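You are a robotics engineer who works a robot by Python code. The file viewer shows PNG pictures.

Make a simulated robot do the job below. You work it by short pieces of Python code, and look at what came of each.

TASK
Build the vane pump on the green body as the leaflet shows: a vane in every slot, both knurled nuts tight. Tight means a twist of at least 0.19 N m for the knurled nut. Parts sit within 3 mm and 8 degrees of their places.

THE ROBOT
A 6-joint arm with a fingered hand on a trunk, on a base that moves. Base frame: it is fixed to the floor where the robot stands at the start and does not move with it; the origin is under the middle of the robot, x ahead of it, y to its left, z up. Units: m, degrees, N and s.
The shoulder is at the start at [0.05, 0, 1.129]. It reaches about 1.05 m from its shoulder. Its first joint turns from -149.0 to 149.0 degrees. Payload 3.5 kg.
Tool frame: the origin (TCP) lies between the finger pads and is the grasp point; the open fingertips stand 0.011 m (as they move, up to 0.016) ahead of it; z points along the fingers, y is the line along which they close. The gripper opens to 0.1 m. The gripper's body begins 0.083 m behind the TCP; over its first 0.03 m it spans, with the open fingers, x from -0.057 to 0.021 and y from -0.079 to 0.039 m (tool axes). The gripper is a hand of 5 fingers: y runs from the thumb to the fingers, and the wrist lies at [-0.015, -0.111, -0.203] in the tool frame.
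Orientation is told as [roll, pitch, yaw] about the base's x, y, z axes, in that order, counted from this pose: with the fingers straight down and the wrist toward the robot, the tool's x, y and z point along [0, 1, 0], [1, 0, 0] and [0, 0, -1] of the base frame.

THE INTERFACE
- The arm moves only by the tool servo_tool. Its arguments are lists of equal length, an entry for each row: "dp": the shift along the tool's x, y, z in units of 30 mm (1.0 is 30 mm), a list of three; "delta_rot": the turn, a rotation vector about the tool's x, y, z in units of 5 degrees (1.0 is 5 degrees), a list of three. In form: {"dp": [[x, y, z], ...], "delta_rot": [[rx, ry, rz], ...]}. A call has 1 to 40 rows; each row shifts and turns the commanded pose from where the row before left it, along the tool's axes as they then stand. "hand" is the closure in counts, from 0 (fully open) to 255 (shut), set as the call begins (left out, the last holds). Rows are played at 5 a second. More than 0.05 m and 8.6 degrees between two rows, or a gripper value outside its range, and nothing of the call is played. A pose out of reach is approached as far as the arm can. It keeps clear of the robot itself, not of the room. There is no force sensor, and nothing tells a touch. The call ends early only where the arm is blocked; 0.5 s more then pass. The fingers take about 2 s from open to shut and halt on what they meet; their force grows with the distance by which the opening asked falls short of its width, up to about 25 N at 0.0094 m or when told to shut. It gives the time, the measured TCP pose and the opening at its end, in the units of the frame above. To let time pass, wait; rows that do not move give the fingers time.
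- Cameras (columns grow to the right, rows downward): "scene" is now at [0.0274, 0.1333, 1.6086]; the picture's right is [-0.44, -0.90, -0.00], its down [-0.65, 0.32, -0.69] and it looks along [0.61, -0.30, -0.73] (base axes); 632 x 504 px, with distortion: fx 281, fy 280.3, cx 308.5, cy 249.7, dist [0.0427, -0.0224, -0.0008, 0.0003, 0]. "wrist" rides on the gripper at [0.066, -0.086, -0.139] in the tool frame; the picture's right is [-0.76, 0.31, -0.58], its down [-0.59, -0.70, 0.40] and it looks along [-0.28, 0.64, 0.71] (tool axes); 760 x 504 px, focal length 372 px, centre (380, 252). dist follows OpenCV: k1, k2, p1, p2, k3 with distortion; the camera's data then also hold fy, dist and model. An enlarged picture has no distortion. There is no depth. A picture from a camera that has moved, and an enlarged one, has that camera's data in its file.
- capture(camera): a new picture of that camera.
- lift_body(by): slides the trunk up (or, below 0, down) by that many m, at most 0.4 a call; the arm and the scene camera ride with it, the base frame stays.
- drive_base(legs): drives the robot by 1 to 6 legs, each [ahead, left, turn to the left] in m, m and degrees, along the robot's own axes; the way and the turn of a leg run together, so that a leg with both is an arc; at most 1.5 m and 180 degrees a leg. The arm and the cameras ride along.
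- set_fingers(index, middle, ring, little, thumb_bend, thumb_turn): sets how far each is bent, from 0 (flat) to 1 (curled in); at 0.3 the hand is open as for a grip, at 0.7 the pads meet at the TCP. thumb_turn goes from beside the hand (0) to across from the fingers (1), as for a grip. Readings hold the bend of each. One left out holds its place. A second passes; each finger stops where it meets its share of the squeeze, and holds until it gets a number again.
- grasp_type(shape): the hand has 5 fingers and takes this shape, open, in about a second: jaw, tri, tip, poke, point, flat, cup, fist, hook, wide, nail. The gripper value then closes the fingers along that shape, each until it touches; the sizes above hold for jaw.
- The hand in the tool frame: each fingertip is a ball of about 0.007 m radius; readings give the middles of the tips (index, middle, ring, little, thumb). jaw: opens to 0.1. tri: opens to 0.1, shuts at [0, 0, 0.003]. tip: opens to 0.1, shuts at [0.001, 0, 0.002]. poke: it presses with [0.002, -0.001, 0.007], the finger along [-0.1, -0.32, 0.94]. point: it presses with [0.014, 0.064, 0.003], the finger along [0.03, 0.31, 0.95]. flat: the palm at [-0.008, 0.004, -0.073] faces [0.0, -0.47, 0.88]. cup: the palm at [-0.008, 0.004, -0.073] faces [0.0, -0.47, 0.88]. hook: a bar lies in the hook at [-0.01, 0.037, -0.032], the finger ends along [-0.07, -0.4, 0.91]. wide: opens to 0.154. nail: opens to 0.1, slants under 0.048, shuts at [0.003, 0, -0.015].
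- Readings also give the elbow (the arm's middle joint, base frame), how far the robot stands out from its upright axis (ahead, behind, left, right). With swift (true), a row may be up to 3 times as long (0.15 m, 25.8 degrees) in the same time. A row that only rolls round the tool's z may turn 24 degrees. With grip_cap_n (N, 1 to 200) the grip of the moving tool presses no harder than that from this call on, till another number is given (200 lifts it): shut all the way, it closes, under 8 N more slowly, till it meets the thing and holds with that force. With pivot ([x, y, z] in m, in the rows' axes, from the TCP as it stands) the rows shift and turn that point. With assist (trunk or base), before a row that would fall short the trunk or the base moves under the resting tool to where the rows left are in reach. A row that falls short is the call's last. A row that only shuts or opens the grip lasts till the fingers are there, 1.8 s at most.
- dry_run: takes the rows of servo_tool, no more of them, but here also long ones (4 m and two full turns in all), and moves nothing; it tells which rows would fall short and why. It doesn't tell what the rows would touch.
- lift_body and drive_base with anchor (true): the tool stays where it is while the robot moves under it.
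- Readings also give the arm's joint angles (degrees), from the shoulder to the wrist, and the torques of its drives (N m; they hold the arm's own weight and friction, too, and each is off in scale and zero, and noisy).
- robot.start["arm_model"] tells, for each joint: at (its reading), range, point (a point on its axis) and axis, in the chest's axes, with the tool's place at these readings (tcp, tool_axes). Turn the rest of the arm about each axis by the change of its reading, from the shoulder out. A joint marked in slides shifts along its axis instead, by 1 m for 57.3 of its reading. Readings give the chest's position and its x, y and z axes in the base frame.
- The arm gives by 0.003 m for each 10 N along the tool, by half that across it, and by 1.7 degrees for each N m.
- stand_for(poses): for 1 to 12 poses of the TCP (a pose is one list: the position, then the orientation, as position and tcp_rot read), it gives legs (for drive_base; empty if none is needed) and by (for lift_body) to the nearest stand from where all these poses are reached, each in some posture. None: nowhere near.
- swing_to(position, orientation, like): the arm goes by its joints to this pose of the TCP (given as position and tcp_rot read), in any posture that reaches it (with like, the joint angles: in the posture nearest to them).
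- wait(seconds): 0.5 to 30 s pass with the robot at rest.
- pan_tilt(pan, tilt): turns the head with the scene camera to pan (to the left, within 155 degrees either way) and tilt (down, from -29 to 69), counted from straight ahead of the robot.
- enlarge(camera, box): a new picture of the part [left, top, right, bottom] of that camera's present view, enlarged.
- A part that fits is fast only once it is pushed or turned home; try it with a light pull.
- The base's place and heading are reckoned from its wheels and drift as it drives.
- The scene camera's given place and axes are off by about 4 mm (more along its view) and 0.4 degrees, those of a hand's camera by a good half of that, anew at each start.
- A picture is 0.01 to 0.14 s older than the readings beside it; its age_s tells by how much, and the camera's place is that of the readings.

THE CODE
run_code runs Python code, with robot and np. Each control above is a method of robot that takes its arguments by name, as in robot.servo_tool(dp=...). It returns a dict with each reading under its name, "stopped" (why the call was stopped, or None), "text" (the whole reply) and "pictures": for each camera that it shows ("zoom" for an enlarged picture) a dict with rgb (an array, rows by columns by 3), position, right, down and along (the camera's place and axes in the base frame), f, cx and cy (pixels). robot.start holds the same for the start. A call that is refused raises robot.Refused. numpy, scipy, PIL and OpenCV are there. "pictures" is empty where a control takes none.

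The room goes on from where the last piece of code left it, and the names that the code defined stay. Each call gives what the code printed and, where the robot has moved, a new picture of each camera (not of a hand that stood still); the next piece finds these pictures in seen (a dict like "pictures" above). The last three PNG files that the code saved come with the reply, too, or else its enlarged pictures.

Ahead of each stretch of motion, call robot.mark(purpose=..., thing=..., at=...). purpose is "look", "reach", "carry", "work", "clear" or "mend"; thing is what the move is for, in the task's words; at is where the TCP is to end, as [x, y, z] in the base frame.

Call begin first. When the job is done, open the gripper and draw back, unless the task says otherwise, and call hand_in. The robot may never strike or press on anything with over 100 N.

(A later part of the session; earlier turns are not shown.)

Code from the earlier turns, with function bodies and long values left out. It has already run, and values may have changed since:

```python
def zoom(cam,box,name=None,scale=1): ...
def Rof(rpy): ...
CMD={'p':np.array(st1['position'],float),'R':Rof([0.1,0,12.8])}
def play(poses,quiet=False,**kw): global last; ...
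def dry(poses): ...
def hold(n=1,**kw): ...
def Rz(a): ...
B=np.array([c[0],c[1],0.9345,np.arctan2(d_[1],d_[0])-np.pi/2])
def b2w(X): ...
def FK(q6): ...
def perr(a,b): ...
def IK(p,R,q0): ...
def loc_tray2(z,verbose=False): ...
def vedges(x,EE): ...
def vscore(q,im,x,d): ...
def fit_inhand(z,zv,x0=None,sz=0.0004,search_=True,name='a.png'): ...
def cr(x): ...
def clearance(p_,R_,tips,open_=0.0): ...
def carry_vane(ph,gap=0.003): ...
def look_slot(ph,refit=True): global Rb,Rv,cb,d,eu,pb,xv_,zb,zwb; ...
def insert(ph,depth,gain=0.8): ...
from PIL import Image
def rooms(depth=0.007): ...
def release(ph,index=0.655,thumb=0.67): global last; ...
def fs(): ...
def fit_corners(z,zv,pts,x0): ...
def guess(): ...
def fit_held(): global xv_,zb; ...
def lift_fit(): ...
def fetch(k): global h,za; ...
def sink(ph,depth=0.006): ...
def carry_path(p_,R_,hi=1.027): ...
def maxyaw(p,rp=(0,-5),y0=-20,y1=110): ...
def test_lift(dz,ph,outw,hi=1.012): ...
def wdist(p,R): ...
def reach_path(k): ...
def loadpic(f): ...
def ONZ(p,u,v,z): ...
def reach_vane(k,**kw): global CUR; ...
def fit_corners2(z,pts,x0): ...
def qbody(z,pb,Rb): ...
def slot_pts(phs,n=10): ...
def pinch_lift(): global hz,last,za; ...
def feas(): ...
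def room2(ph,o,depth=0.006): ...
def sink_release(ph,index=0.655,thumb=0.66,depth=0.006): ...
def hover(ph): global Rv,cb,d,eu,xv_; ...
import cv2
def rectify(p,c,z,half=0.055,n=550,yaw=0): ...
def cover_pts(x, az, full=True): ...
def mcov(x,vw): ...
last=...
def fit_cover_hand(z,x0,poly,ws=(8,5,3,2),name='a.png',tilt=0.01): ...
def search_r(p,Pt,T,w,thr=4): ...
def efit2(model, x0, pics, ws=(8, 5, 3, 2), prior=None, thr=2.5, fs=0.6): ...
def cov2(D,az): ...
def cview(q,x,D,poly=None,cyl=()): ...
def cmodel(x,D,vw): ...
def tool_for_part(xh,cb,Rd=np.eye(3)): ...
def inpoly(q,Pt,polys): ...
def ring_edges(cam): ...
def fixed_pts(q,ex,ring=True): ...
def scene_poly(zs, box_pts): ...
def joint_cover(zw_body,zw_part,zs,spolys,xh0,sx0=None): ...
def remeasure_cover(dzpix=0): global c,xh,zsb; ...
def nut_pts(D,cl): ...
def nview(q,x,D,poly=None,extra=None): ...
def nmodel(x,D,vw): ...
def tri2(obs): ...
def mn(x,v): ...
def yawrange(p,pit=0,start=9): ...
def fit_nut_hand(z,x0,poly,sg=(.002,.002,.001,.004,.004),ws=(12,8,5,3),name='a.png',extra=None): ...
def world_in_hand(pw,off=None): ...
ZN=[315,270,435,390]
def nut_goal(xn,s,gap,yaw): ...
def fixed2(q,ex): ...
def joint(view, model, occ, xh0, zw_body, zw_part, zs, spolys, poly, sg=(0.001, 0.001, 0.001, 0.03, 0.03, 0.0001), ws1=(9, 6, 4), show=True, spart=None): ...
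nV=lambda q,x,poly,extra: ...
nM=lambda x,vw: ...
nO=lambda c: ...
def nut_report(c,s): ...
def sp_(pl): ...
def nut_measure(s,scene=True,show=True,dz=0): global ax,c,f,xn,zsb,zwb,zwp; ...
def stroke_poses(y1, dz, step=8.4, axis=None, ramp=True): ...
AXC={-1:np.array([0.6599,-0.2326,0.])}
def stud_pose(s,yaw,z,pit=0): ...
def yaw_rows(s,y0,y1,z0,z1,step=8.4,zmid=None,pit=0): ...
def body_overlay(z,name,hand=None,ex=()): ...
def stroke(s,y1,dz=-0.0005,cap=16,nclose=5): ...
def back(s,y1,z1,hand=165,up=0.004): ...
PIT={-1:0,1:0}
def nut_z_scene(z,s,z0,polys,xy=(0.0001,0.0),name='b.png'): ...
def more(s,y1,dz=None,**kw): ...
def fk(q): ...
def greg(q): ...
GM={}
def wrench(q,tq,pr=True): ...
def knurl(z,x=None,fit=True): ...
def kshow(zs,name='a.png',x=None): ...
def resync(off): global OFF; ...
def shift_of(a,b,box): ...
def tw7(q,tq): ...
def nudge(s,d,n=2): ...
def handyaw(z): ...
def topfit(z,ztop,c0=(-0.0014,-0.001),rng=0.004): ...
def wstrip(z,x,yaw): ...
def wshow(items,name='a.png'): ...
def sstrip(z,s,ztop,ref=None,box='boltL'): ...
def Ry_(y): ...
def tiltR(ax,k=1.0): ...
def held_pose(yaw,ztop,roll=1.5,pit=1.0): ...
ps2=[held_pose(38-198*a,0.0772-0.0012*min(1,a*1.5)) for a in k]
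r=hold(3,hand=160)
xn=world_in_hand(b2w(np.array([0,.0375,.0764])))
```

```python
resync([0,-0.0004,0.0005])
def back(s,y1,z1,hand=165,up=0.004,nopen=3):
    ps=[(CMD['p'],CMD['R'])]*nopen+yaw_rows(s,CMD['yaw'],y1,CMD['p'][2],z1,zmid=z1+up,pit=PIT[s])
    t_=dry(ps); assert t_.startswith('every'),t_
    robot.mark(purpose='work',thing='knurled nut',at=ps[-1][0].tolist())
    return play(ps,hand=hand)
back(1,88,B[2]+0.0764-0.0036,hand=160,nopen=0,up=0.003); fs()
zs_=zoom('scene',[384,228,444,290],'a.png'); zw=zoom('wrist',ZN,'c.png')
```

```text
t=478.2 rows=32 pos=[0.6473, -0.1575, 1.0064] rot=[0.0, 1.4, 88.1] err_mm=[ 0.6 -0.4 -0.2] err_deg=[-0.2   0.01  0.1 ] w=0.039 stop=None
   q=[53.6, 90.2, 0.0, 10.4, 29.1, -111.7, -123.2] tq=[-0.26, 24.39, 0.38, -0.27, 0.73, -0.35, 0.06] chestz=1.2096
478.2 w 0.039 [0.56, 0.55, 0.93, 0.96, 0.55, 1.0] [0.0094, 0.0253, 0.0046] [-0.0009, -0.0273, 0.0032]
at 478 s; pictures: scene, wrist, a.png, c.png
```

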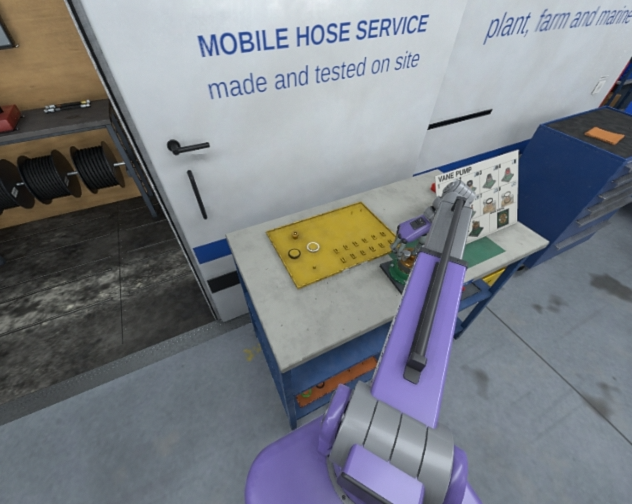

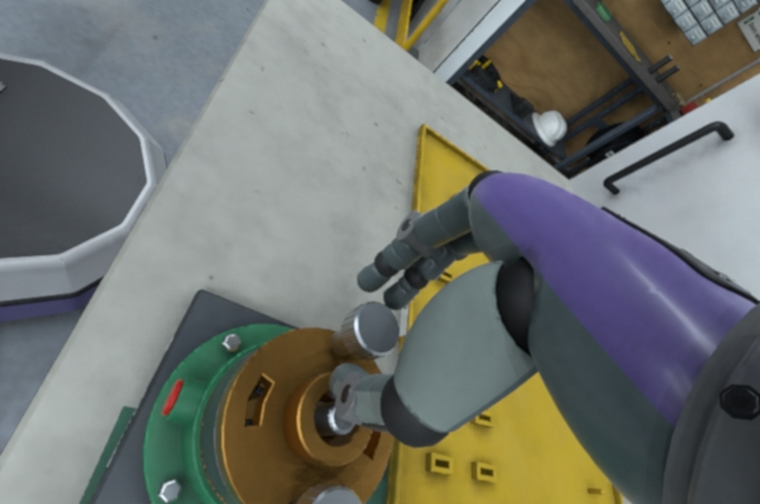

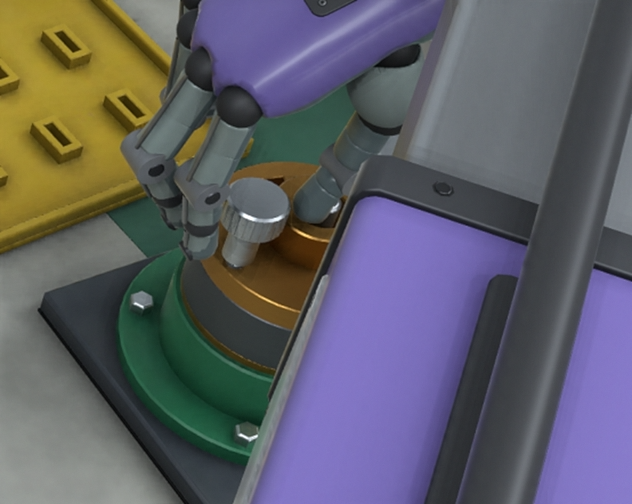

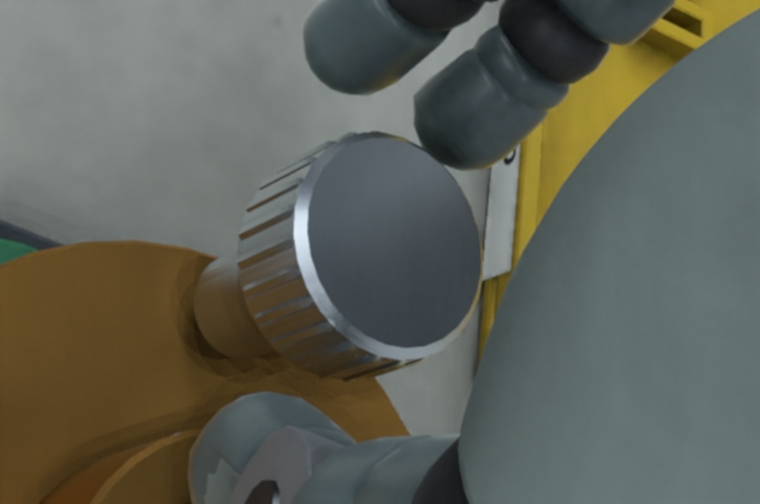

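```python
SP88=[np.array([(120,0),(632,0),(632,504),(225,504),(262,400),(290,330),(330,230),(292,225),(290,175),(226,175),(220,265),(175,265),(120,160)])]
zt=nut_z_scene(zs_,1,0.0764,SP88); H2=[(0,round(zt*1e3,2))]
def autosync(r,g=0.6):
    e=np.array(r['position'])+[0,0.0008,0]-CMD['p']; ey=(r['tcp_rot'][2]-CMD['yaw']+180)%360-180
    if np.linalg.norm(e)>0.0012: resync(e*g); print('   resync',(e*g*1e3).round(1))
    if abs(ey)>0.8: CMD['R']=Rz(np.radians(ey))@CMD['R']; CMD['yaw']+=ey; print('   yaw resync',ey)
def stroke(s,y1,dz=-0.0006,cap=16,nclose=5):
    z0=CMD['p'][2]; p0,R0_=stud_pose(s,CMD['yaw'],z0,PIT[s])
    ps=[(p0,R0_)]*nclose+yaw_rows(s,CMD['yaw'],y1,z0,z0+dz,pit=PIT[s])
    t_=dry(ps); assert t_.startswith('every'),t_
    robot.mark(purpose='work',thing='knurled nut',at=ps[-1][0].tolist())
    return play(ps,hand=255,grip_cap_n=cap)
for k in range(2):
    r=stroke(1,-160); tw7(r['joint angles'],r['joint torques']); print('   ',r['text'][:60].replace('\n',' '))
    ey=(r['tcp_rot'][2]-CMD['yaw']+180)%360-180
    if abs(ey)>0.8 or r['stopped']: print('short'); break
    r=back(1,88,B[2]+zt-0.0007-0.0034,hand=168,up=0.003); autosync(r)
    zs_=zoom('scene',[384,228,444,290]); zt=nut_z_scene(zs_,1,zt-0.0006,SP88); H2.append((H2[-1][0]+248,round(zt*1e3,2)))
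print(H2)
```

```text
nut top z 76.33 [83, 70] med 0.19
t=487.2 rows=37 pos=[0.647, -0.1604, 1.0052] rot=[0.0, 1.0, -160.1] err_mm=[ 0.9 -0.8 -0.8] err_deg=[-0.07  0.19 -0.1 ] w=0.0141 stop=None
   q=[38.2, 90.1, 0.0, 9.5, -27.6, -114.4, 128.5] tq=[-0.53, 25.94, 0.47, 3.29, -0.84, 0.88, 0.12] chestz=1.2096
   F tool [ 3.  -2.9 -2.3] d7 0.15 twist(j7) -0.02 Mz -0.29
    time_s: 487.2 position: [0.647, -0.1604, 1.0052] tcp_rot: [0
t=495.7 rows=35 pos=[0.6477, -0.1588, 1.0067] rot=[0.1, 1.2, 88.2] err_mm=[ 1.  -1.7  0.7] err_deg=[0.  0.1 0.2] w=0.0352 stop=None
   q=[53.7, 90.2, 0.0, 10.4, 29.1, -111.9, -123.2] tq=[0.26, 23.75, 0.37, -0.63, 0.62, -0.5, -0.07] chestz=1.2096
   resync [ 0.6 -0.5  0.4]
nut top z 75.58 [83, 67] med 0.23
t=504.7 rows=37 pos=[0.6457, -0.1604, 1.0053] rot=[0.4, 1.1, -159.7] err_mm=[-0.4 -0.8 -0.5] err_deg=[-0.41 -0.04  0.29] w=0.0141 stop=None
   q=[38.1, 90.1, 0.0, 9.4, -27.7, -114.1, 128.4] tq=[0.55, 24.74, 0.2, 3.44, -0.47, 0.58, 0.17] chestz=1.2096
   F tool [ 3.4 -2.4 -0.5] d7 0.20 twist(j7) 0.03 Mz 0.06
    time_s: 504.7 position: [0.6457, -0.1604, 1.0053] tcp_rot: [
t=513.3 rows=35 pos=[0.6475, -0.1568, 1.0051] rot=[0.3, 1.1, 88.2] err_mm=[ 0.8  0.3 -0.2] err_deg=[0.11 0.3  0.19] w=0.035 stop=None
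   q=[53.6, 90.0, 0.0, 10.4, 29.2, -111.8, -123.2] tq=[0.23, 24.26, 0.21, -1.16, 0.53, -0.5, -0.04] chestz=1.2096
   resync [ 0.5  0.7 -0.1]
nut top z 74.94 [82, 67] med 0.21
[(0, np.float64(76.33)), (248, np.float64(75.58)), (496, np.float64(74.94))]
at 513 s; pictures: scene, wrist, b.png
```

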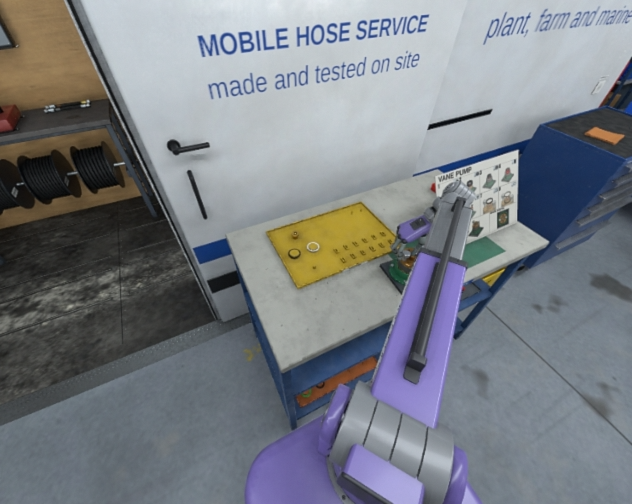

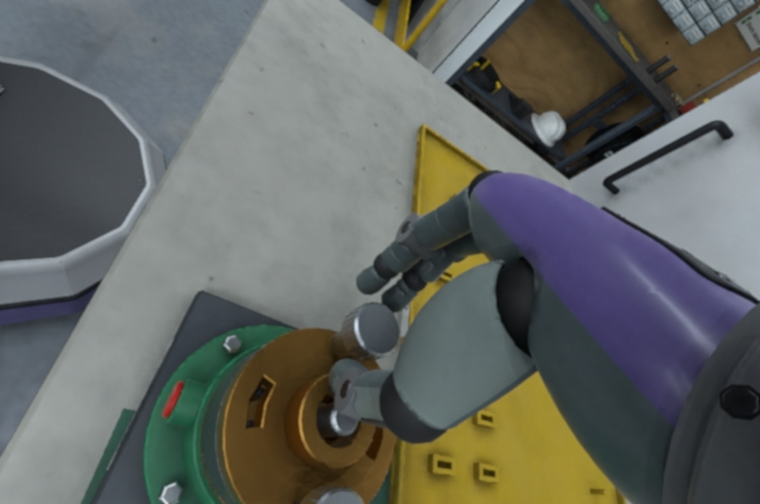

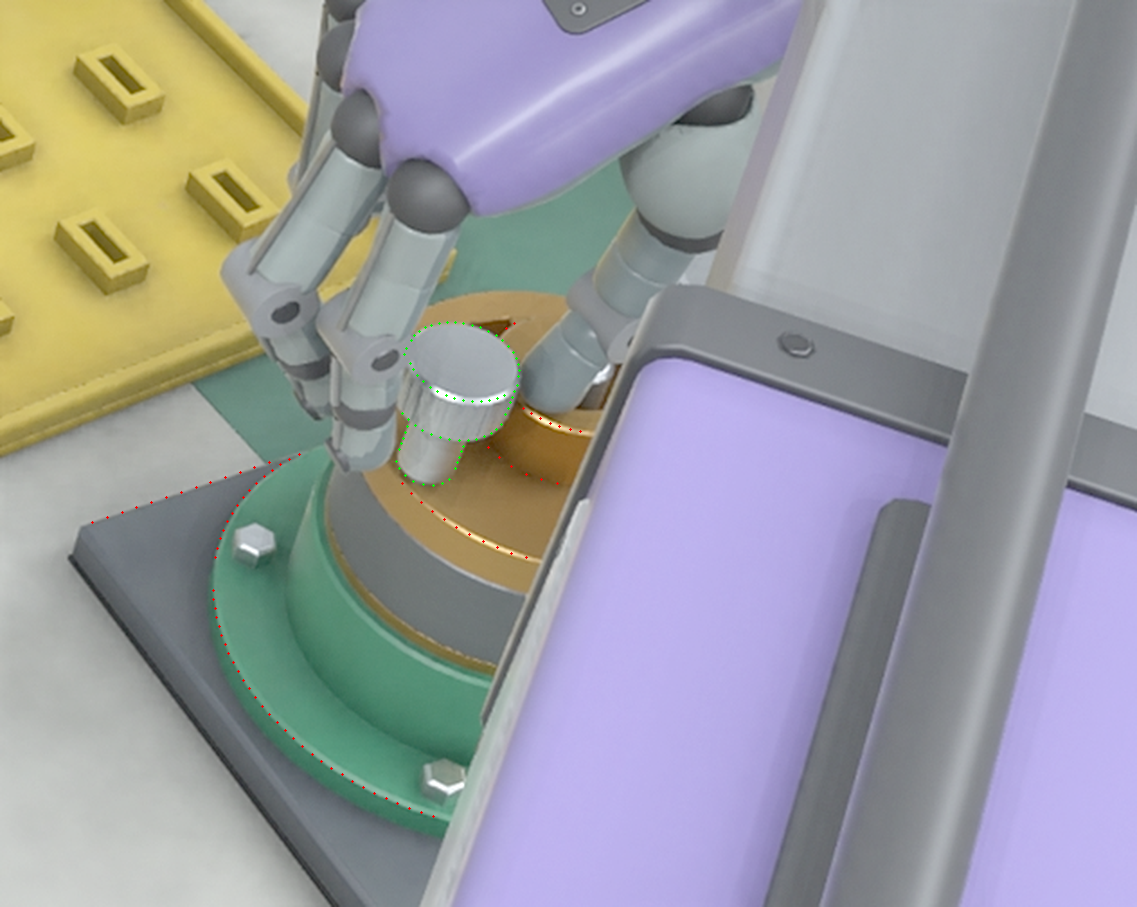

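```python
for k in range(3):
    r=stroke(1,-159); tw7(r['joint angles'],r['joint torques']); print('   ',r['fingertips'][:2],r['fingertips'][4])
    ey=(r['tcp_rot'][2]-CMD['yaw']+180)%360-180
    if abs(ey)>0.8 or r['stopped']: print('short'); break
    r=back(1,88,B[2]+zt-0.0007-0.0032,hand=170,up=0.003); autosync(r)
    zs_=zoom('scene',[384,228,444,290]); zt=nut_z_scene(zs_,1,zt-0.0006,SP88); H2.append((H2[-1][0]+247,round(zt*1e3,2)))
print(H2); zw=zoom('wrist',[270,270,450,450],'c.png')
```

```text
t=521.8 rows=37 pos=[0.6455, -0.1613, 1.0045] rot=[0.3, 0.9, -159.1] err_mm=[-0.6 -1.7 -0.1] err_deg=[-0.39  0.17 -0.11] w=0.0163 stop=None
   q=[38.1, 90.0, 0.0, 9.5, -27.9, -113.9, 127.9] tq=[-0.13, 24.1, 0.29, 0.43, -0.63, -0.27, -0.02] chestz=1.2096
   F tool [ 0.6 -0.8 -1.4] d7 0.01 twist(j7) -0.08 Mz -0.11
    [[0.0091, 0.0124, 0.0026], [-0.009, 0.013, 0.0032]] [-0.0002, -0.0191, 0.003]
t=530.2 rows=35 pos=[0.6468, -0.1581, 1.0048] rot=[0.0, 1.4, 87.9] err_mm=[ 0.1 -1.  -0.1] err_deg=[-0.2   0.01 -0.1 ] w=0.0338 stop=None
   q=[53.7, 90.2, 0.0, 10.4, 29.2, -111.5, -123.1] tq=[-0.51, 23.02, 0.22, -0.62, 0.61, -0.62, -0.04] chestz=1.2096
nut top z 74.25 [82, 67] med 0.21
t=539.0 rows=37 pos=[0.6462, -0.1607, 1.0044] rot=[0.4, 0.9, -159.1] err_mm=[ 0.1 -1.1  0.1] err_deg=[-0.48  0.14 -0.11] w=0.0145 stop=None
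   q=[38.0, 90.0, 0.0, 9.4, -27.9, -113.9, 128.0] tq=[0.21, 24.96, 0.3, 2.03, -0.84, 0.11, 0.1] chestz=1.2096
   F tool [ 2.3 -1.4 -2.2] d7 0.13 twist(j7) -0.02 Mz -0.06
    [[0.0094, 0.0115, 0.0024], [-0.0084, 0.0129, 0.0044]] [-0.0001, -0.0182, 0.003]
t=547.3 rows=35 pos=[0.6489, -0.159, 1.0047] rot=[0.1, 1.1, 87.8] err_mm=[ 2.2 -1.9  0.5] err_deg=[ 0.1  0.1 -0.2] w=0.0336 stop=None
   q=[53.8, 90.0, 0.0, 10.5, 29.4, -111.6, -123.1] tq=[-0.17, 23.28, 0.74, -0.52, 0.57, -0.54, -0.09] chestz=1.2096
   resync [ 1.3 -0.6  0.3]
nut top z 73.62 [83, 66] med 0.20
t=555.0 rows=37 pos=[0.6472, -0.1602, 1.0046] rot=[0.0, 1.0, -158.7] err_mm=[ 1.1 -0.6  0.7] err_deg=[-0.07  0.19  0.3 ] w=0.0149 stop=None
   q=[38.1, 90.0, 0.0, 9.4, -27.8, -113.7, 127.4] tq=[0.53, 24.21, 0.45, -2.04, -0.65, -0.9, 0.05] chestz=1.2096
   F tool [-1.   1.1 -2.3] d7 0.07 twist(j7) 0.06 Mz 0.04
    [[0.0079, 0.0118, 0.0023], [-0.0088, 0.0126, 0.0033]] [0.0001, -0.0189, 0.0028]
t=563.6 rows=35 pos=[0.6462, -0.1574, 1.005] rot=[0.2, 1.2, 88.0] err_mm=[-0.5 -0.3  1.5] err_deg=[ 0.01  0.2  -0.  ] w=0.0326 stop=None
   q=[53.7, 90.0, 0.0, 10.4, 29.2, -111.7, -123.3] tq=[0.25, 23.16, 0.52, -1.28, 0.62, -0.52, 0.04] chestz=1.2096
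   resync [-0.3  0.3  0.9]
nut top z 72.99 [82, 67] med 0.19
[(0, np.float64(76.33)), (248, np.float64(75.58)), (496, np.float64(74.94)), (743, np.float64(74.25)), (990, np.float64(73.62)), (1237, np.float64(72.99))]
at 564 s; pictures: scene, wrist, b.png, c.png
```

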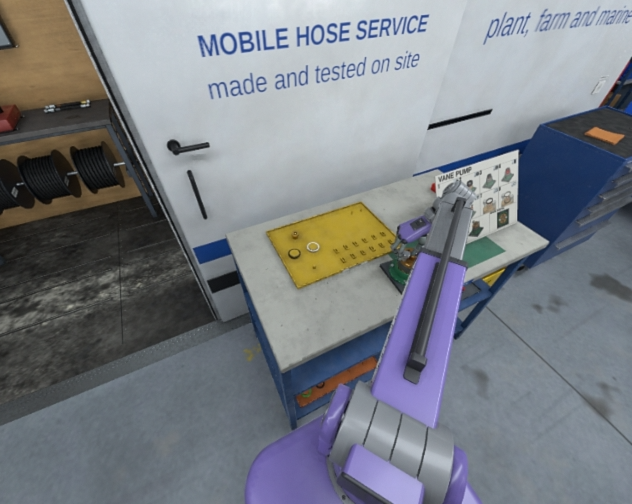

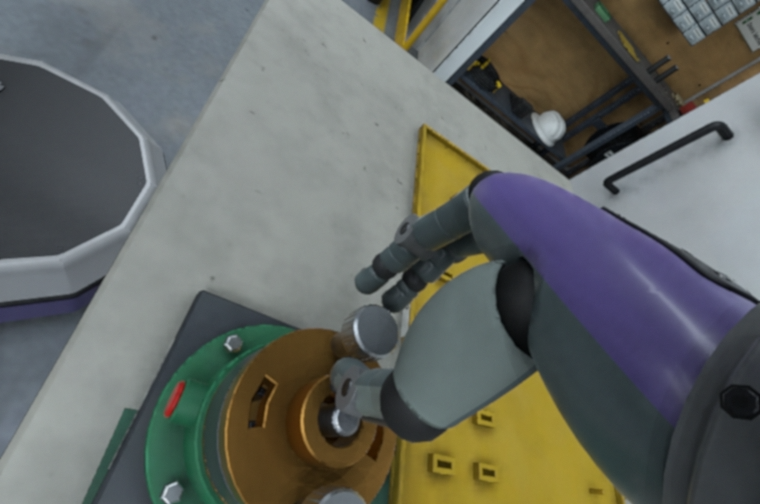

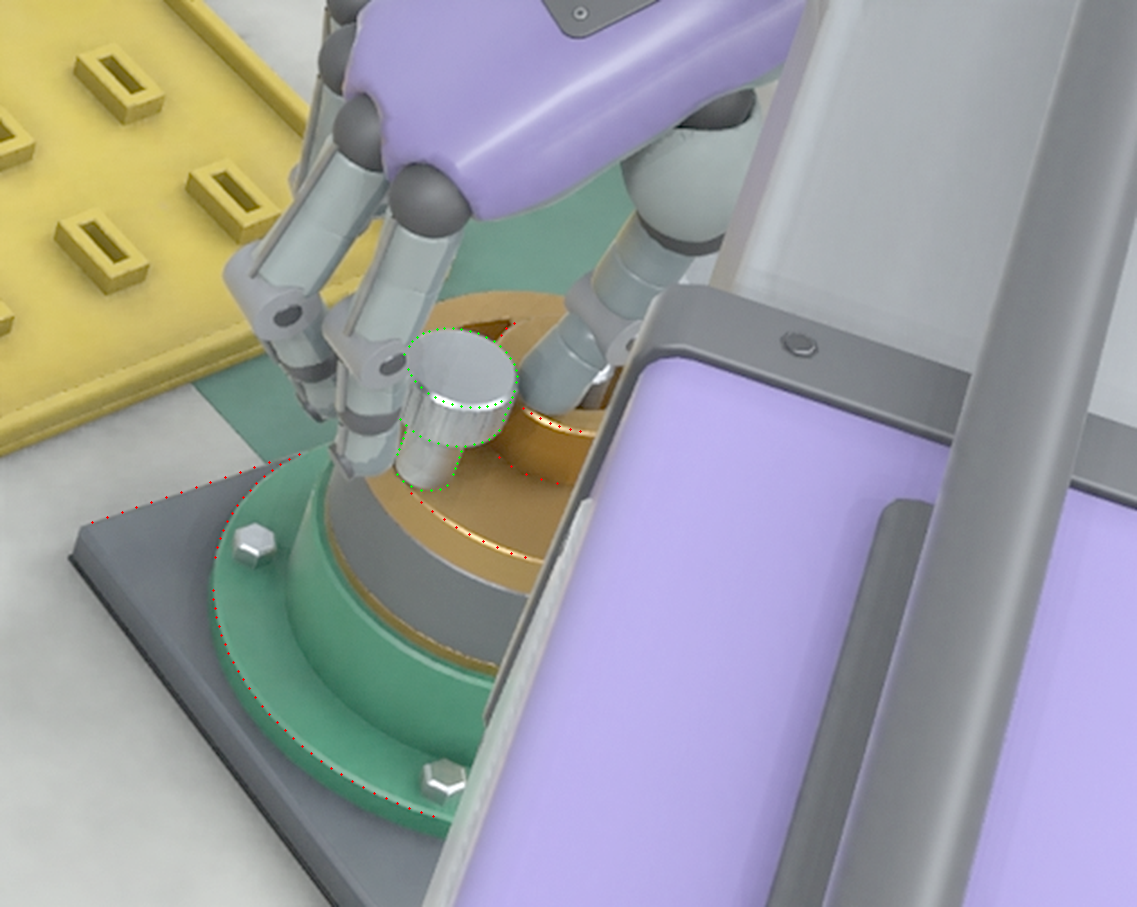

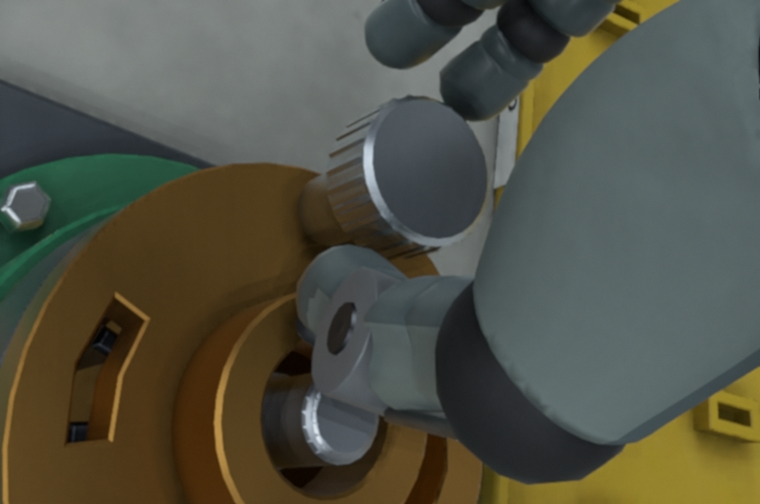

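```python
def tw7(q,tq,pr=True):
    pts,axs,fr,tcp,Rt=fk(q); w=wrench(q,tq,False); Ft=Rt.T@w[:3]; d7=tq[6]-np.r_[greg(q)[6],1]@GM[6][0]
    tw=(d7-0.02-0.045*Ft[0]-0.012*Ft[1]+0.009*Ft[2])/0.8
    if pr: print('   F tool',Ft.round(1),'d7 %.2f'%d7,'twist(j7) %.2f'%tw,'Mz %.2f'%-w[5])
    return Ft,tw,-w[5]
CMD_z=B[2]+0.0729-0.0036
p,R=stud_pose(1,88,CMD_z,PIT[1])
ps=[(p,R)]*6+yaw_rows(1,88,28,CMD_z,CMD_z-0.0002,pit=PIT[1]); assert dry(ps).startswith('every')
robot.mark(purpose='work',thing='knurled nut',at=stud_pose(1,-80,CMD_z)[0].tolist())
r=play(ps,hand=255,grip_cap_n=20); print(r['fingertips'][:2],r['fingertips'][4]); tw7(r['joint angles'],r['joint torques'])
KN=[zoom('wrist',ZN)]; KS=[zoom('scene',[384,228,444,290])]; KY=[r['tcp_rot'][2]]
def nudge(s,d,n=None):
    global FT
    n=n or int(np.ceil(abs(d)/7.5)); y0=CMD['yaw']; ps=[stud_pose(s,y0+d*(k+1)/n,CMD['p'][2],PIT[s]) for k in range(n)]; assert dry(ps).startswith('every')
    r=play(ps,quiet=True)
    print(r['tcp_rot'],((np.array(r['position'])-CMD['p'])*1e3).round(1),r['fingertips'][:2],r['fingertips'][4]); FT=tw7(r['joint angles'],r['joint torques'])
    KN.append(zoom('wrist',ZN)); KS.append(zoom('scene',[384,228,444,290])); KY.append(r['tcp_rot'][2]); return FT
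for k in range(3):
    Ft,tw,mz=nudge(1,-22)
    if np.linalg.norm(Ft[:2])>8 or (tw+mz)/2>0.2: break
XK=np.r_[-0.0016,-0.0008,0.0034,0,0,0]; kshow(KN); Image.fromarray(KN[-1]['rgb']).save('c.png')
```

```text
t=567.0 rows=16 pos=[0.6485, -0.1575, 1.0026] rot=[0.1, 1.6, 28.0] err_mm=[ 0.3 -0.1 -0.3] err_deg=[-0.1  0.4 -0. ] w=0.0083 stop=None
   q=[56.8, 89.9, 0.0, 4.6, 34.1, -79.7, -75.1] tq=[-0.14, 23.2, 0.55, 1.49, 0.67, 0.82, -0.04] chestz=1.2096
[[0.0106, 0.0111, 0.003], [-0.0082, 0.0116, 0.0044]] [0.0003, -0.0162, 0.0032]
   F tool [-1.8  0.8 -0.9] d7 -0.01 twist(j7) 0.04 Mz 0.05
[-0.1, 1.6, 6.0] [ 0.2  0.4 -0.1] [[0.0096, 0.01, 0.003], [-0.0082, 0.0116, 0.0044]] [0.0003, -0.0162, 0.0032]
   F tool [-1.5  1.1 -2.5] d7 0.00 twist(j7) 0.02 Mz 0.15
[-0.2, 1.3, -15.8] [ 1.1 -1.7 -0. ] [[0.0093, 0.0124, 0.0028], [-0.0091, 0.0122, 0.0046]] [0.0011, -0.0157, 0.0024]
   F tool [-0.7  1.5 -1.9] d7 -0.01 twist(j7) -0.04 Mz 0.02
[-0.2, 1.3, -37.8] [ 1.2 -1.3 -0.3] [[0.0096, 0.0082, 0.0017], [-0.0098, 0.0095, 0.0033]] [0.0, -0.0154, 0.003]
   F tool [-3.   4.6 -3.5] d7 0.01 twist(j7) 0.05 Mz 0.11
at 570 s; pictures: scene, wrist, a.png, c.png
```

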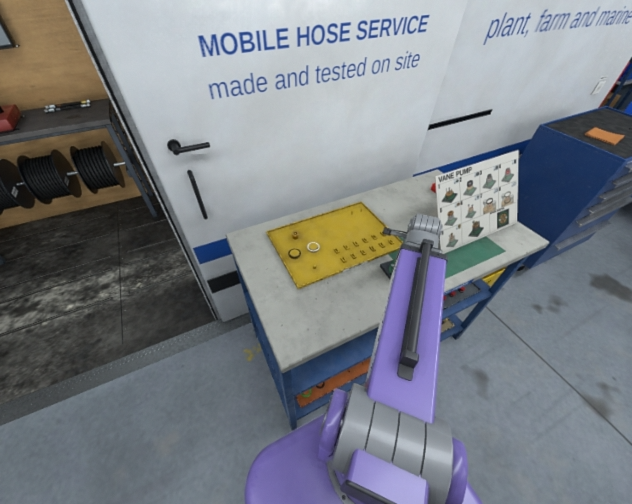

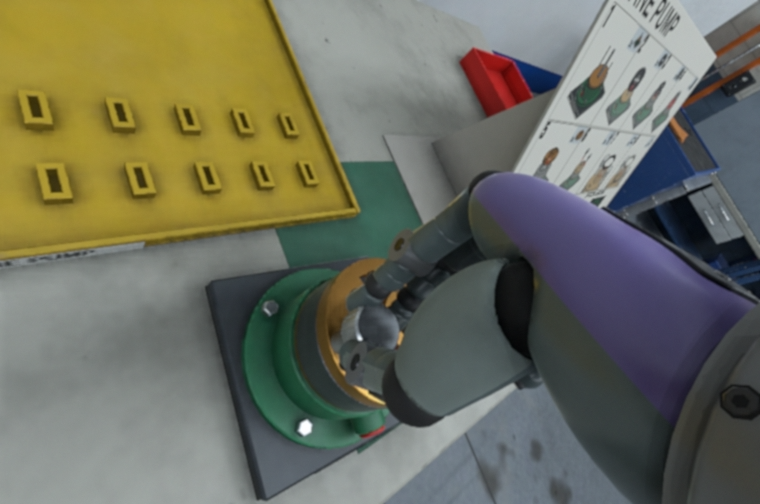

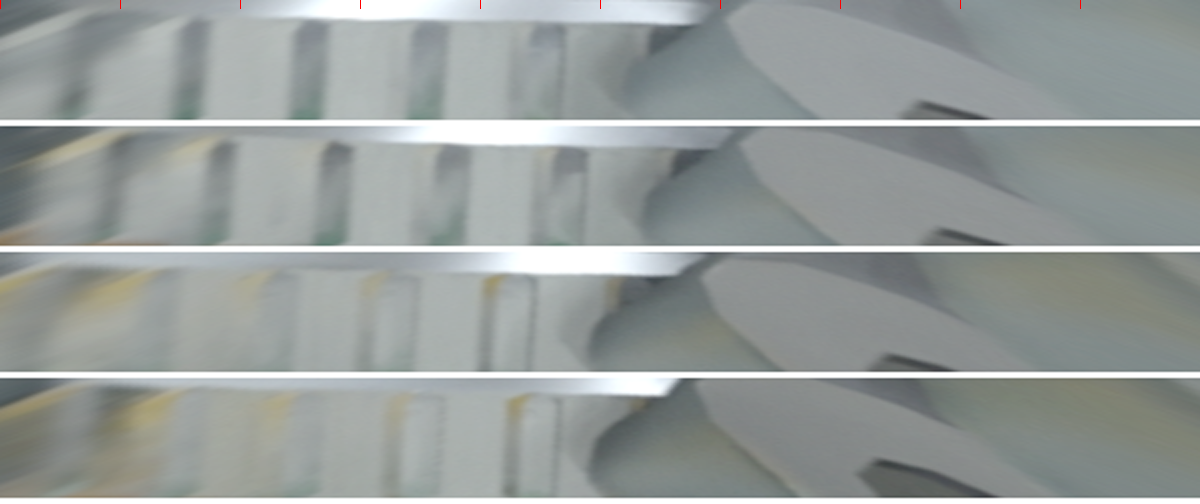

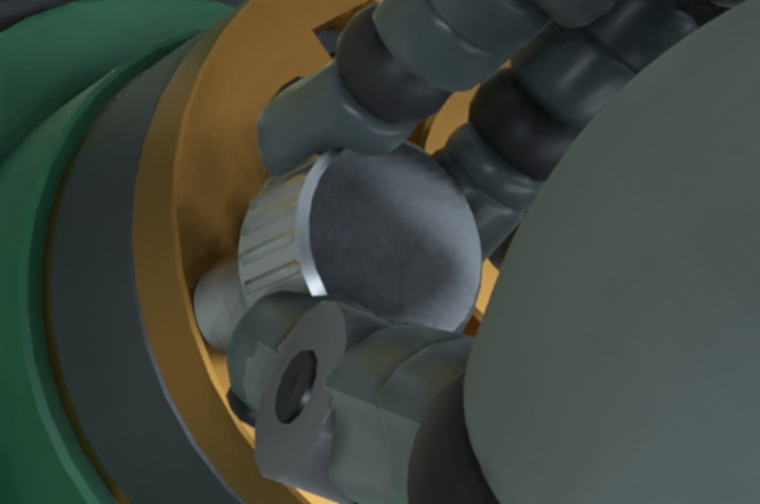

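```python
KN=KN[-1:]
for k in range(3):
    Ft,tw,mz=nudge(1,-22)
    if np.linalg.norm(Ft[:2])>8 or (tw+mz)/2>0.2: break
kshow(KN); Image.fromarray(KN[-1]['rgb']).save('c.png'); print(last['grip_width'],last['bend'])
```

```text
[-0.2, 0.9, -59.7] [ 1.3 -0.6 -1.2] [[0.0096, 0.0082, 0.0017], [-0.0098, 0.0095, 0.0033]] [-0.0008, -0.0146, 0.0025]
   F tool [-2.1  4.5 -2.2] d7 0.04 twist(j7) 0.05 Mz 0.23
[0.2, 0.9, -81.7] [ 2.1 -0.5 -0.9] [[0.0082, 0.0083, 0.0033], [-0.0091, 0.0106, 0.0028]] [-0.0033, -0.0151, 0.0025]
   F tool [-4.7  1.1 -3.7] d7 0.02 twist(j7) 0.21 Mz 0.28
0.0079 [0.69, 0.67, 1.0, 1.0, 0.65, 1.0]
at 572 s; pictures: scene, wrist, a.png, c.png
```

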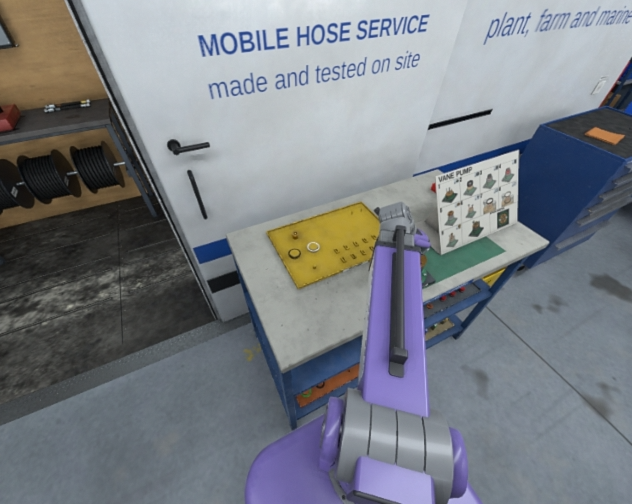

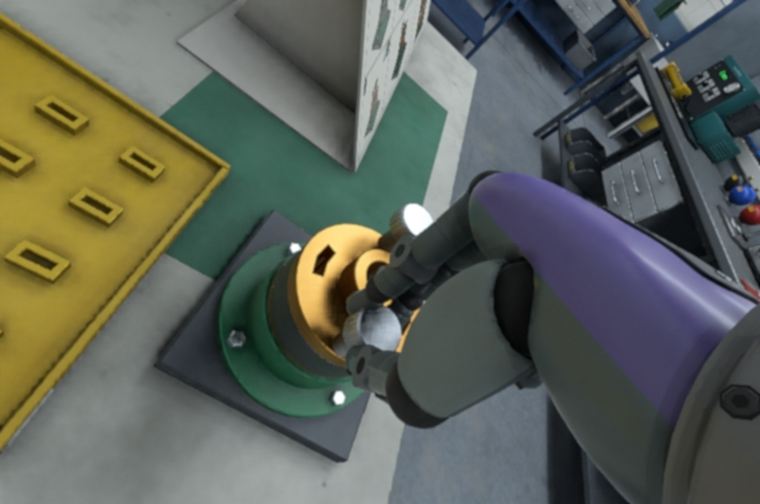

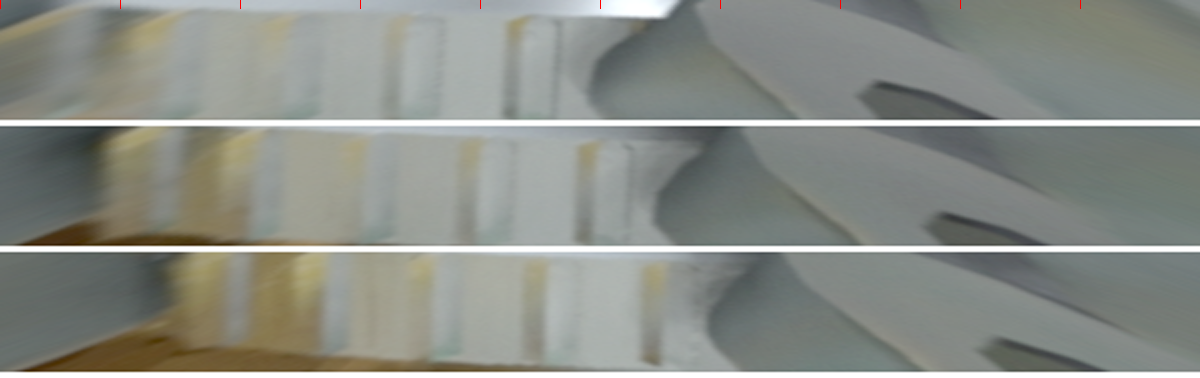

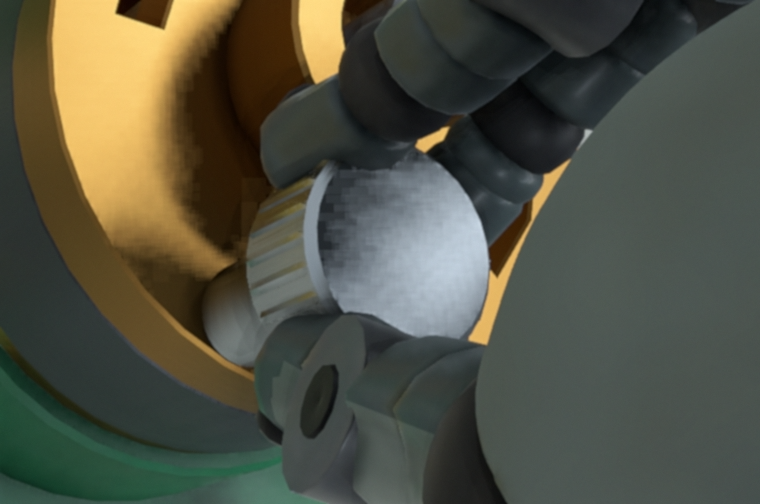

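```python
KN=KN[-1:]
def nudge(s,d,n=None,**kw):
    global FT
    n=n or int(np.ceil(abs(d)/7.5)); y0=CMD['yaw']; ps=[stud_pose(s,y0+d*(k+1)/n,CMD['p'][2],PIT[s]) for k in range(n)]; assert dry(ps).startswith('every')
    r=play(ps,quiet=True,**kw)
    print(r['tcp_rot'],((np.array(r['position'])-CMD['p'])*1e3).round(1),r['fingertips'][:2],r['fingertips'][4]); FT=tw7(r['joint angles'],r['joint torques'])
    KN.append(zoom('wrist',ZN)); KS.append(zoom('scene',[384,228,444,290])); KY.append(r['tcp_rot'][2]); return FT
for k in range(2):
    Ft,tw,mz=nudge(1,-10,grip_cap_n=25)
    if np.linalg.norm(Ft[:2])>9: break
XK=np.r_[-0.0022,-0.002,0.0034,0,0,0]
kshow(KN); Image.fromarray(KN[-1]['rgb']).save('c.png'); print(last['grip_width'],last['bend'])
```

```text
[-0.3, 0.8, -91.9] [-0.4 -0.4  0.1] [[0.011, 0.009, 0.0028], [-0.01, 0.0093, 0.0028]] [-0.0027, -0.0135, 0.0023]
   F tool [ 5.7  2.3 -2.8] d7 0.27 twist(j7) -0.07 Mz -0.17
[-0.5, 0.8, -101.9] [-1.6 -0.6 -0.1] [[0.0153, 0.0082, 0.0023], [-0.0137, 0.0045, 0.0002]] [-0.0027, -0.0135, 0.0023]
   F tool [ 8.7  1.9 -5.3] d7 0.47 twist(j7) -0.01 Mz -0.10
0.0014 [0.67, 0.72, 1.0, 1.0, 0.65, 1.0]
at 574 s; pictures: scene, wrist, a.png, c.png
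```

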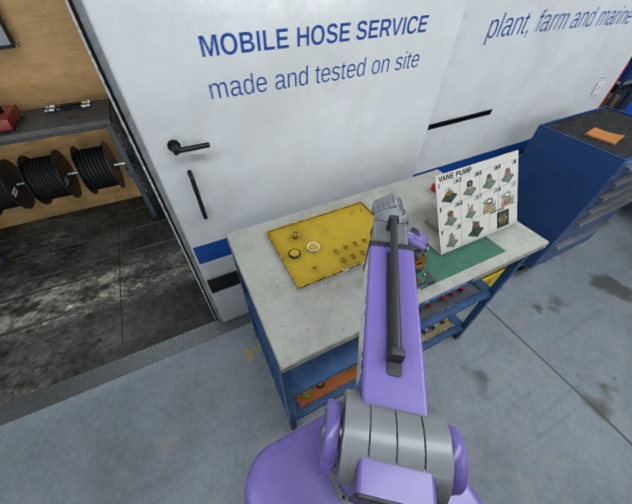

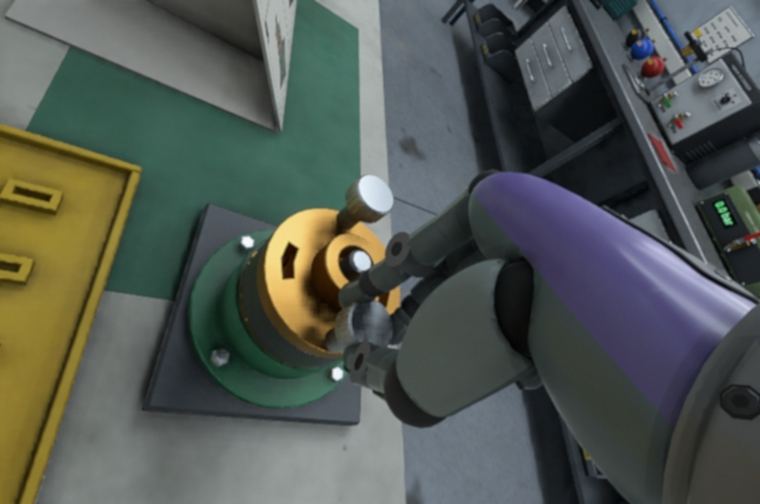

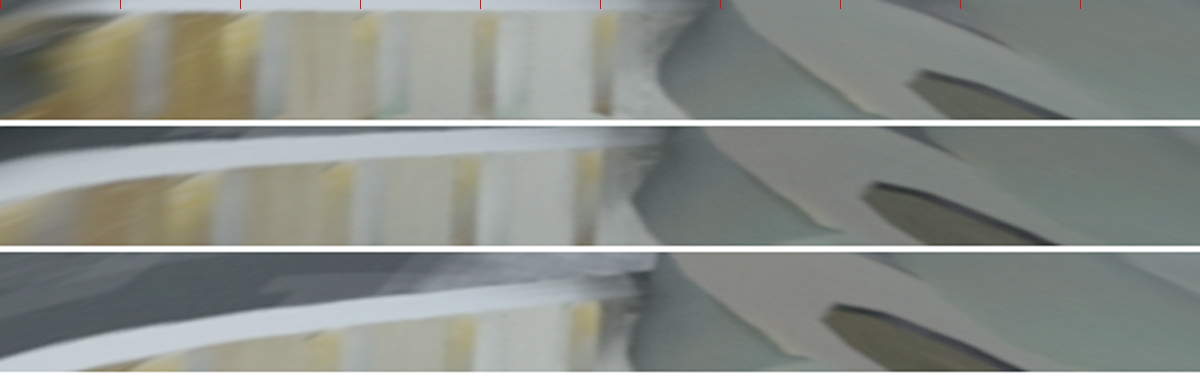

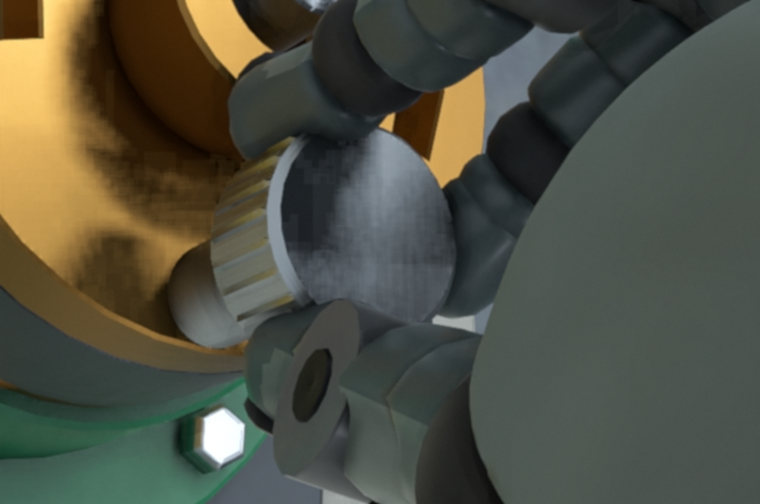

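```python
for k in range(4):
    r=robot.capture(camera='wrist'); print(r.get('time_s'),r.get('joint torques'),r.get('position'),list(r.keys())[:6])
r=robot.enlarge(camera='wrist',box=ZN); print(r.get('joint torques'),r['text'][:200])
```

```text
None None None ['stopped', 'text', 'taken', 'pictures']
None None None ['stopped', 'text', 'taken', 'pictures']
None None None ['stopped', 'text', 'taken', 'pictures']
None None None ['stopped', 'text', 'taken', 'pictures']
None 4.20 times; it has an f, cx and cy of its own
at 574 s; pictures: 1003_zoom.png
```

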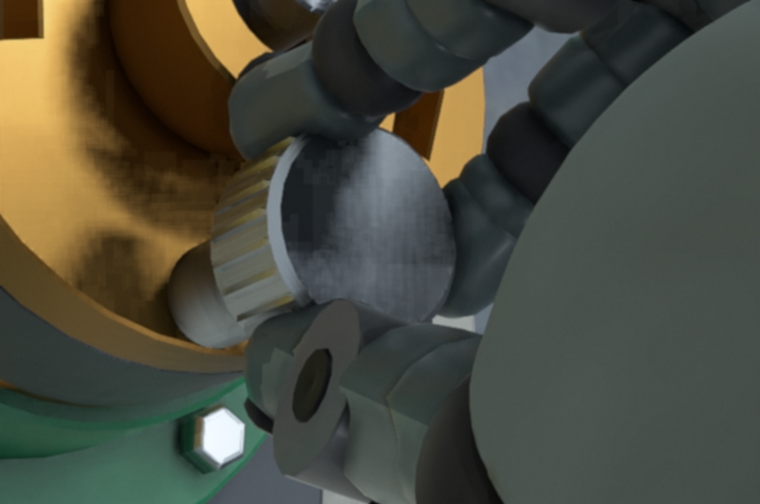

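```python
r=back(1,62,B[2]+0.0726-0.0036,hand=166,up=0.003,nopen=4); autosync(r); fs()
zs_=zoom('scene',[384,228,444,290],'a.png'); zw=zoom('wrist',ZN,'c.png')
rs=[robot.wait(seconds=0.5) for k in range(3)]
for r in rs: print(r['position'],r['joint torques'])
x,sc=topfit(zw,0.0036); print(x[:3]*1e3)
```

```text
t=580.7 rows=26 pos=[0.6472, -0.1579, 1.0022] rot=[0.3, 1.7, 62.1] err_mm=[-0.2 -0.9 -0.6] err_deg=[-0.3   0.5   0.09] w=0.0348 stop=None
   q=[56.1, 89.9, 0.0, 8.2, 34.3, -98.9, -102.5] tq=[-0.28, 20.58, 0.72, 0.04, 0.65, -0.07, -0.03] chestz=1.2096
580.7 w 0.0348 [0.56, 0.56, 0.94, 0.96, 0.56, 1.0] [0.0083, 0.0242, 0.0038] [0.0005, -0.0255, 0.0036]
[0.6473, -0.1579, 1.0021] [0.68, 20.42, 0.52, 0.02, 0.7, -0.06, -0.03]
[0.6474, -0.1582, 1.0022] [-0.06, 20.79, 0.58, -0.3, 0.69, -0.08, -0.07]
[0.6474, -0.1582, 1.0022] [-0.27, 21.02, 0.44, -0.37, 0.65, -0.07, -0.13]
[-1.7889 -0.9334  3.6   ]
at 582 s; pictures: scene, wrist, a.png, c.png
```

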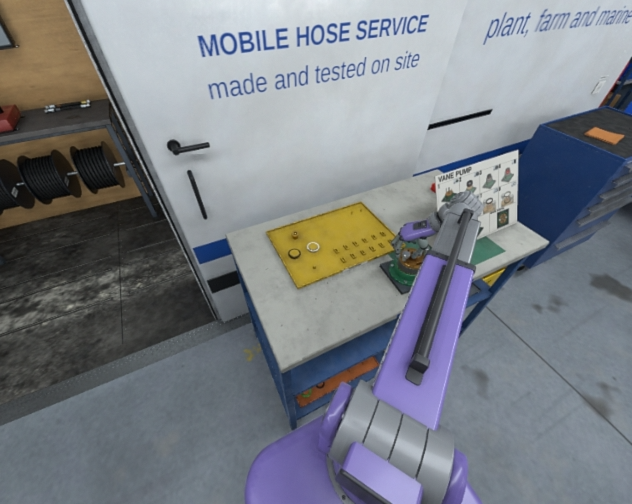

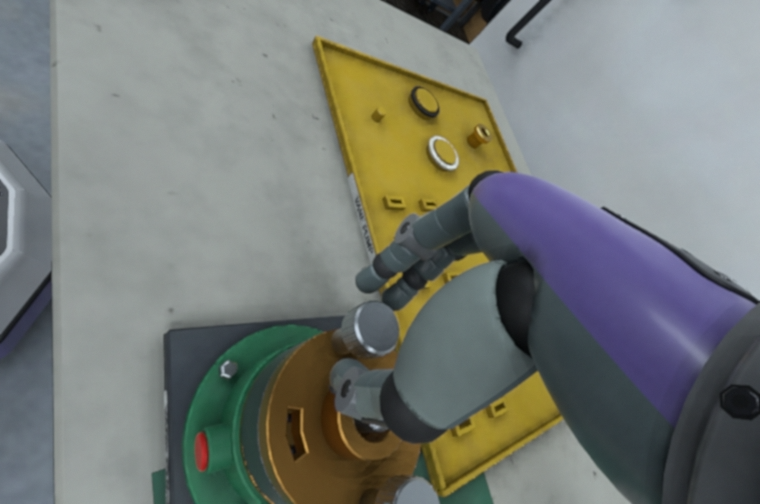

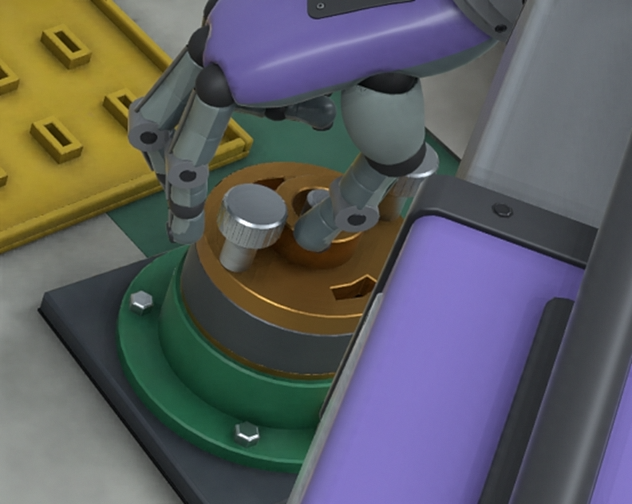

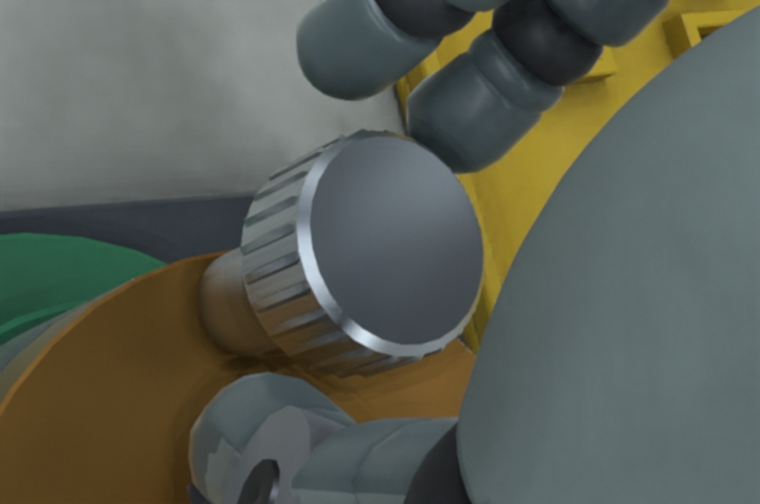

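```python
def avgtq(r,n=2):
    rs=[r]+[robot.wait(seconds=0.5) for k in range(n)]
    return np.mean([a['joint angles'] for a in rs],0),np.mean([a['joint torques'] for a in rs],0),[a['joint torques'][6] for a in rs]
def nudge(s,d,n=None,pre=0,nw=2,**kw):
    n=n or int(np.ceil(abs(d)/7.5)); y0=CMD['yaw']; ps=[stud_pose(s,y0,CMD['p'][2],PIT[s])]*pre+[stud_pose(s,y0+d*(k+1)/n,CMD['p'][2],PIT[s]) for k in range(n)]; assert dry(ps).startswith('every')
    r=play(ps,quiet=True,**kw)
    KN.append(zoom('wrist',ZN)); KS.append(zoom('scene',[384,228,444,290])); KY.append(r['tcp_rot'][2])
    q,tq,l7=avgtq(r,nw)
    print(r['tcp_rot'],((np.array(r['position'])-CMD['p'])*1e3).round(1),r['fingertips'][:2],r['fingertips'][4],l7); return tw7(q,tq)
def sshow(s,ztop,name='b.png'):
    rows=[]
    for z,y in zip(KS,KY):
        im,pr,d=sstrip(z,s,ztop); im=cv2.cvtColor(im,cv2.COLOR_GRAY2RGB)
        for k in range(0,960,120): cv2.line(im,(k,0),(k,6),(255,0,0),1)
        cv2.putText(im,'%.0f'%y,(5,14),0,0.5,(255,0,0),1); rows+=[im,np.full((3,960,3),255,np.uint8)]
    Image.fromarray(np.vstack(rows)).save(name)
KN=[zw]; KS=[zs_]; KY=[62]
robot.mark(purpose='work',thing='knurled nut',at=stud_pose(1,20,CMD['p'][2])[0].tolist())
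Ft,tw,mz=nudge(1,-14,pre=7,hand=255,grip_cap_n=19)
for k in range(2):
    Ft,tw,mz=nudge(1,-8)
    if np.linalg.norm(Ft[:2])>9: break
XK=np.r_[-0.0018,-0.001,0.0036,0,0,0]; kshow(KN); sshow(1,0.0726); Image.fromarray(KN[-1]['rgb']).save('c.png')
```

```text
[0.2, 1.4, 48.1] [-0.1 -1.2 -0.8] [[0.0091, 0.0131, 0.0025], [-0.0101, 0.0144, 0.0023]] [-0.0023, -0.0174, 0.0024] [0.04, -0.07, 0.0]
   F tool [-2.8  1.7 -1.8] d7 0.02 twist(j7) 0.11 Mz 0.18
[0.1, 1.1, 40.5] [ 0.1 -1.3 -0.6] [[0.0089, 0.0127, 0.0016], [-0.0098, 0.0129, 0.0025]] [-0.0029, -0.017, 0.003] [0.03, 0.08, 0.15]
   F tool [-2.6  2.8 -1.5] d7 0.11 twist(j7) 0.20 Mz 0.28
[0.2, 1.1, 32.5] [ 0.6 -1.7 -0.8] [[0.0079, 0.0132, 0.0019], [-0.0076, 0.0141, 0.0043]] [-0.0016, -0.0179, 0.0041] [0.16, 0.25, 0.22]
   F tool [-0.6  0.8 -0.6] d7 0.23 twist(j7) 0.28 Mz 0.25
at 590 s; pictures: scene, wrist, a.png, b.png, c.png
```

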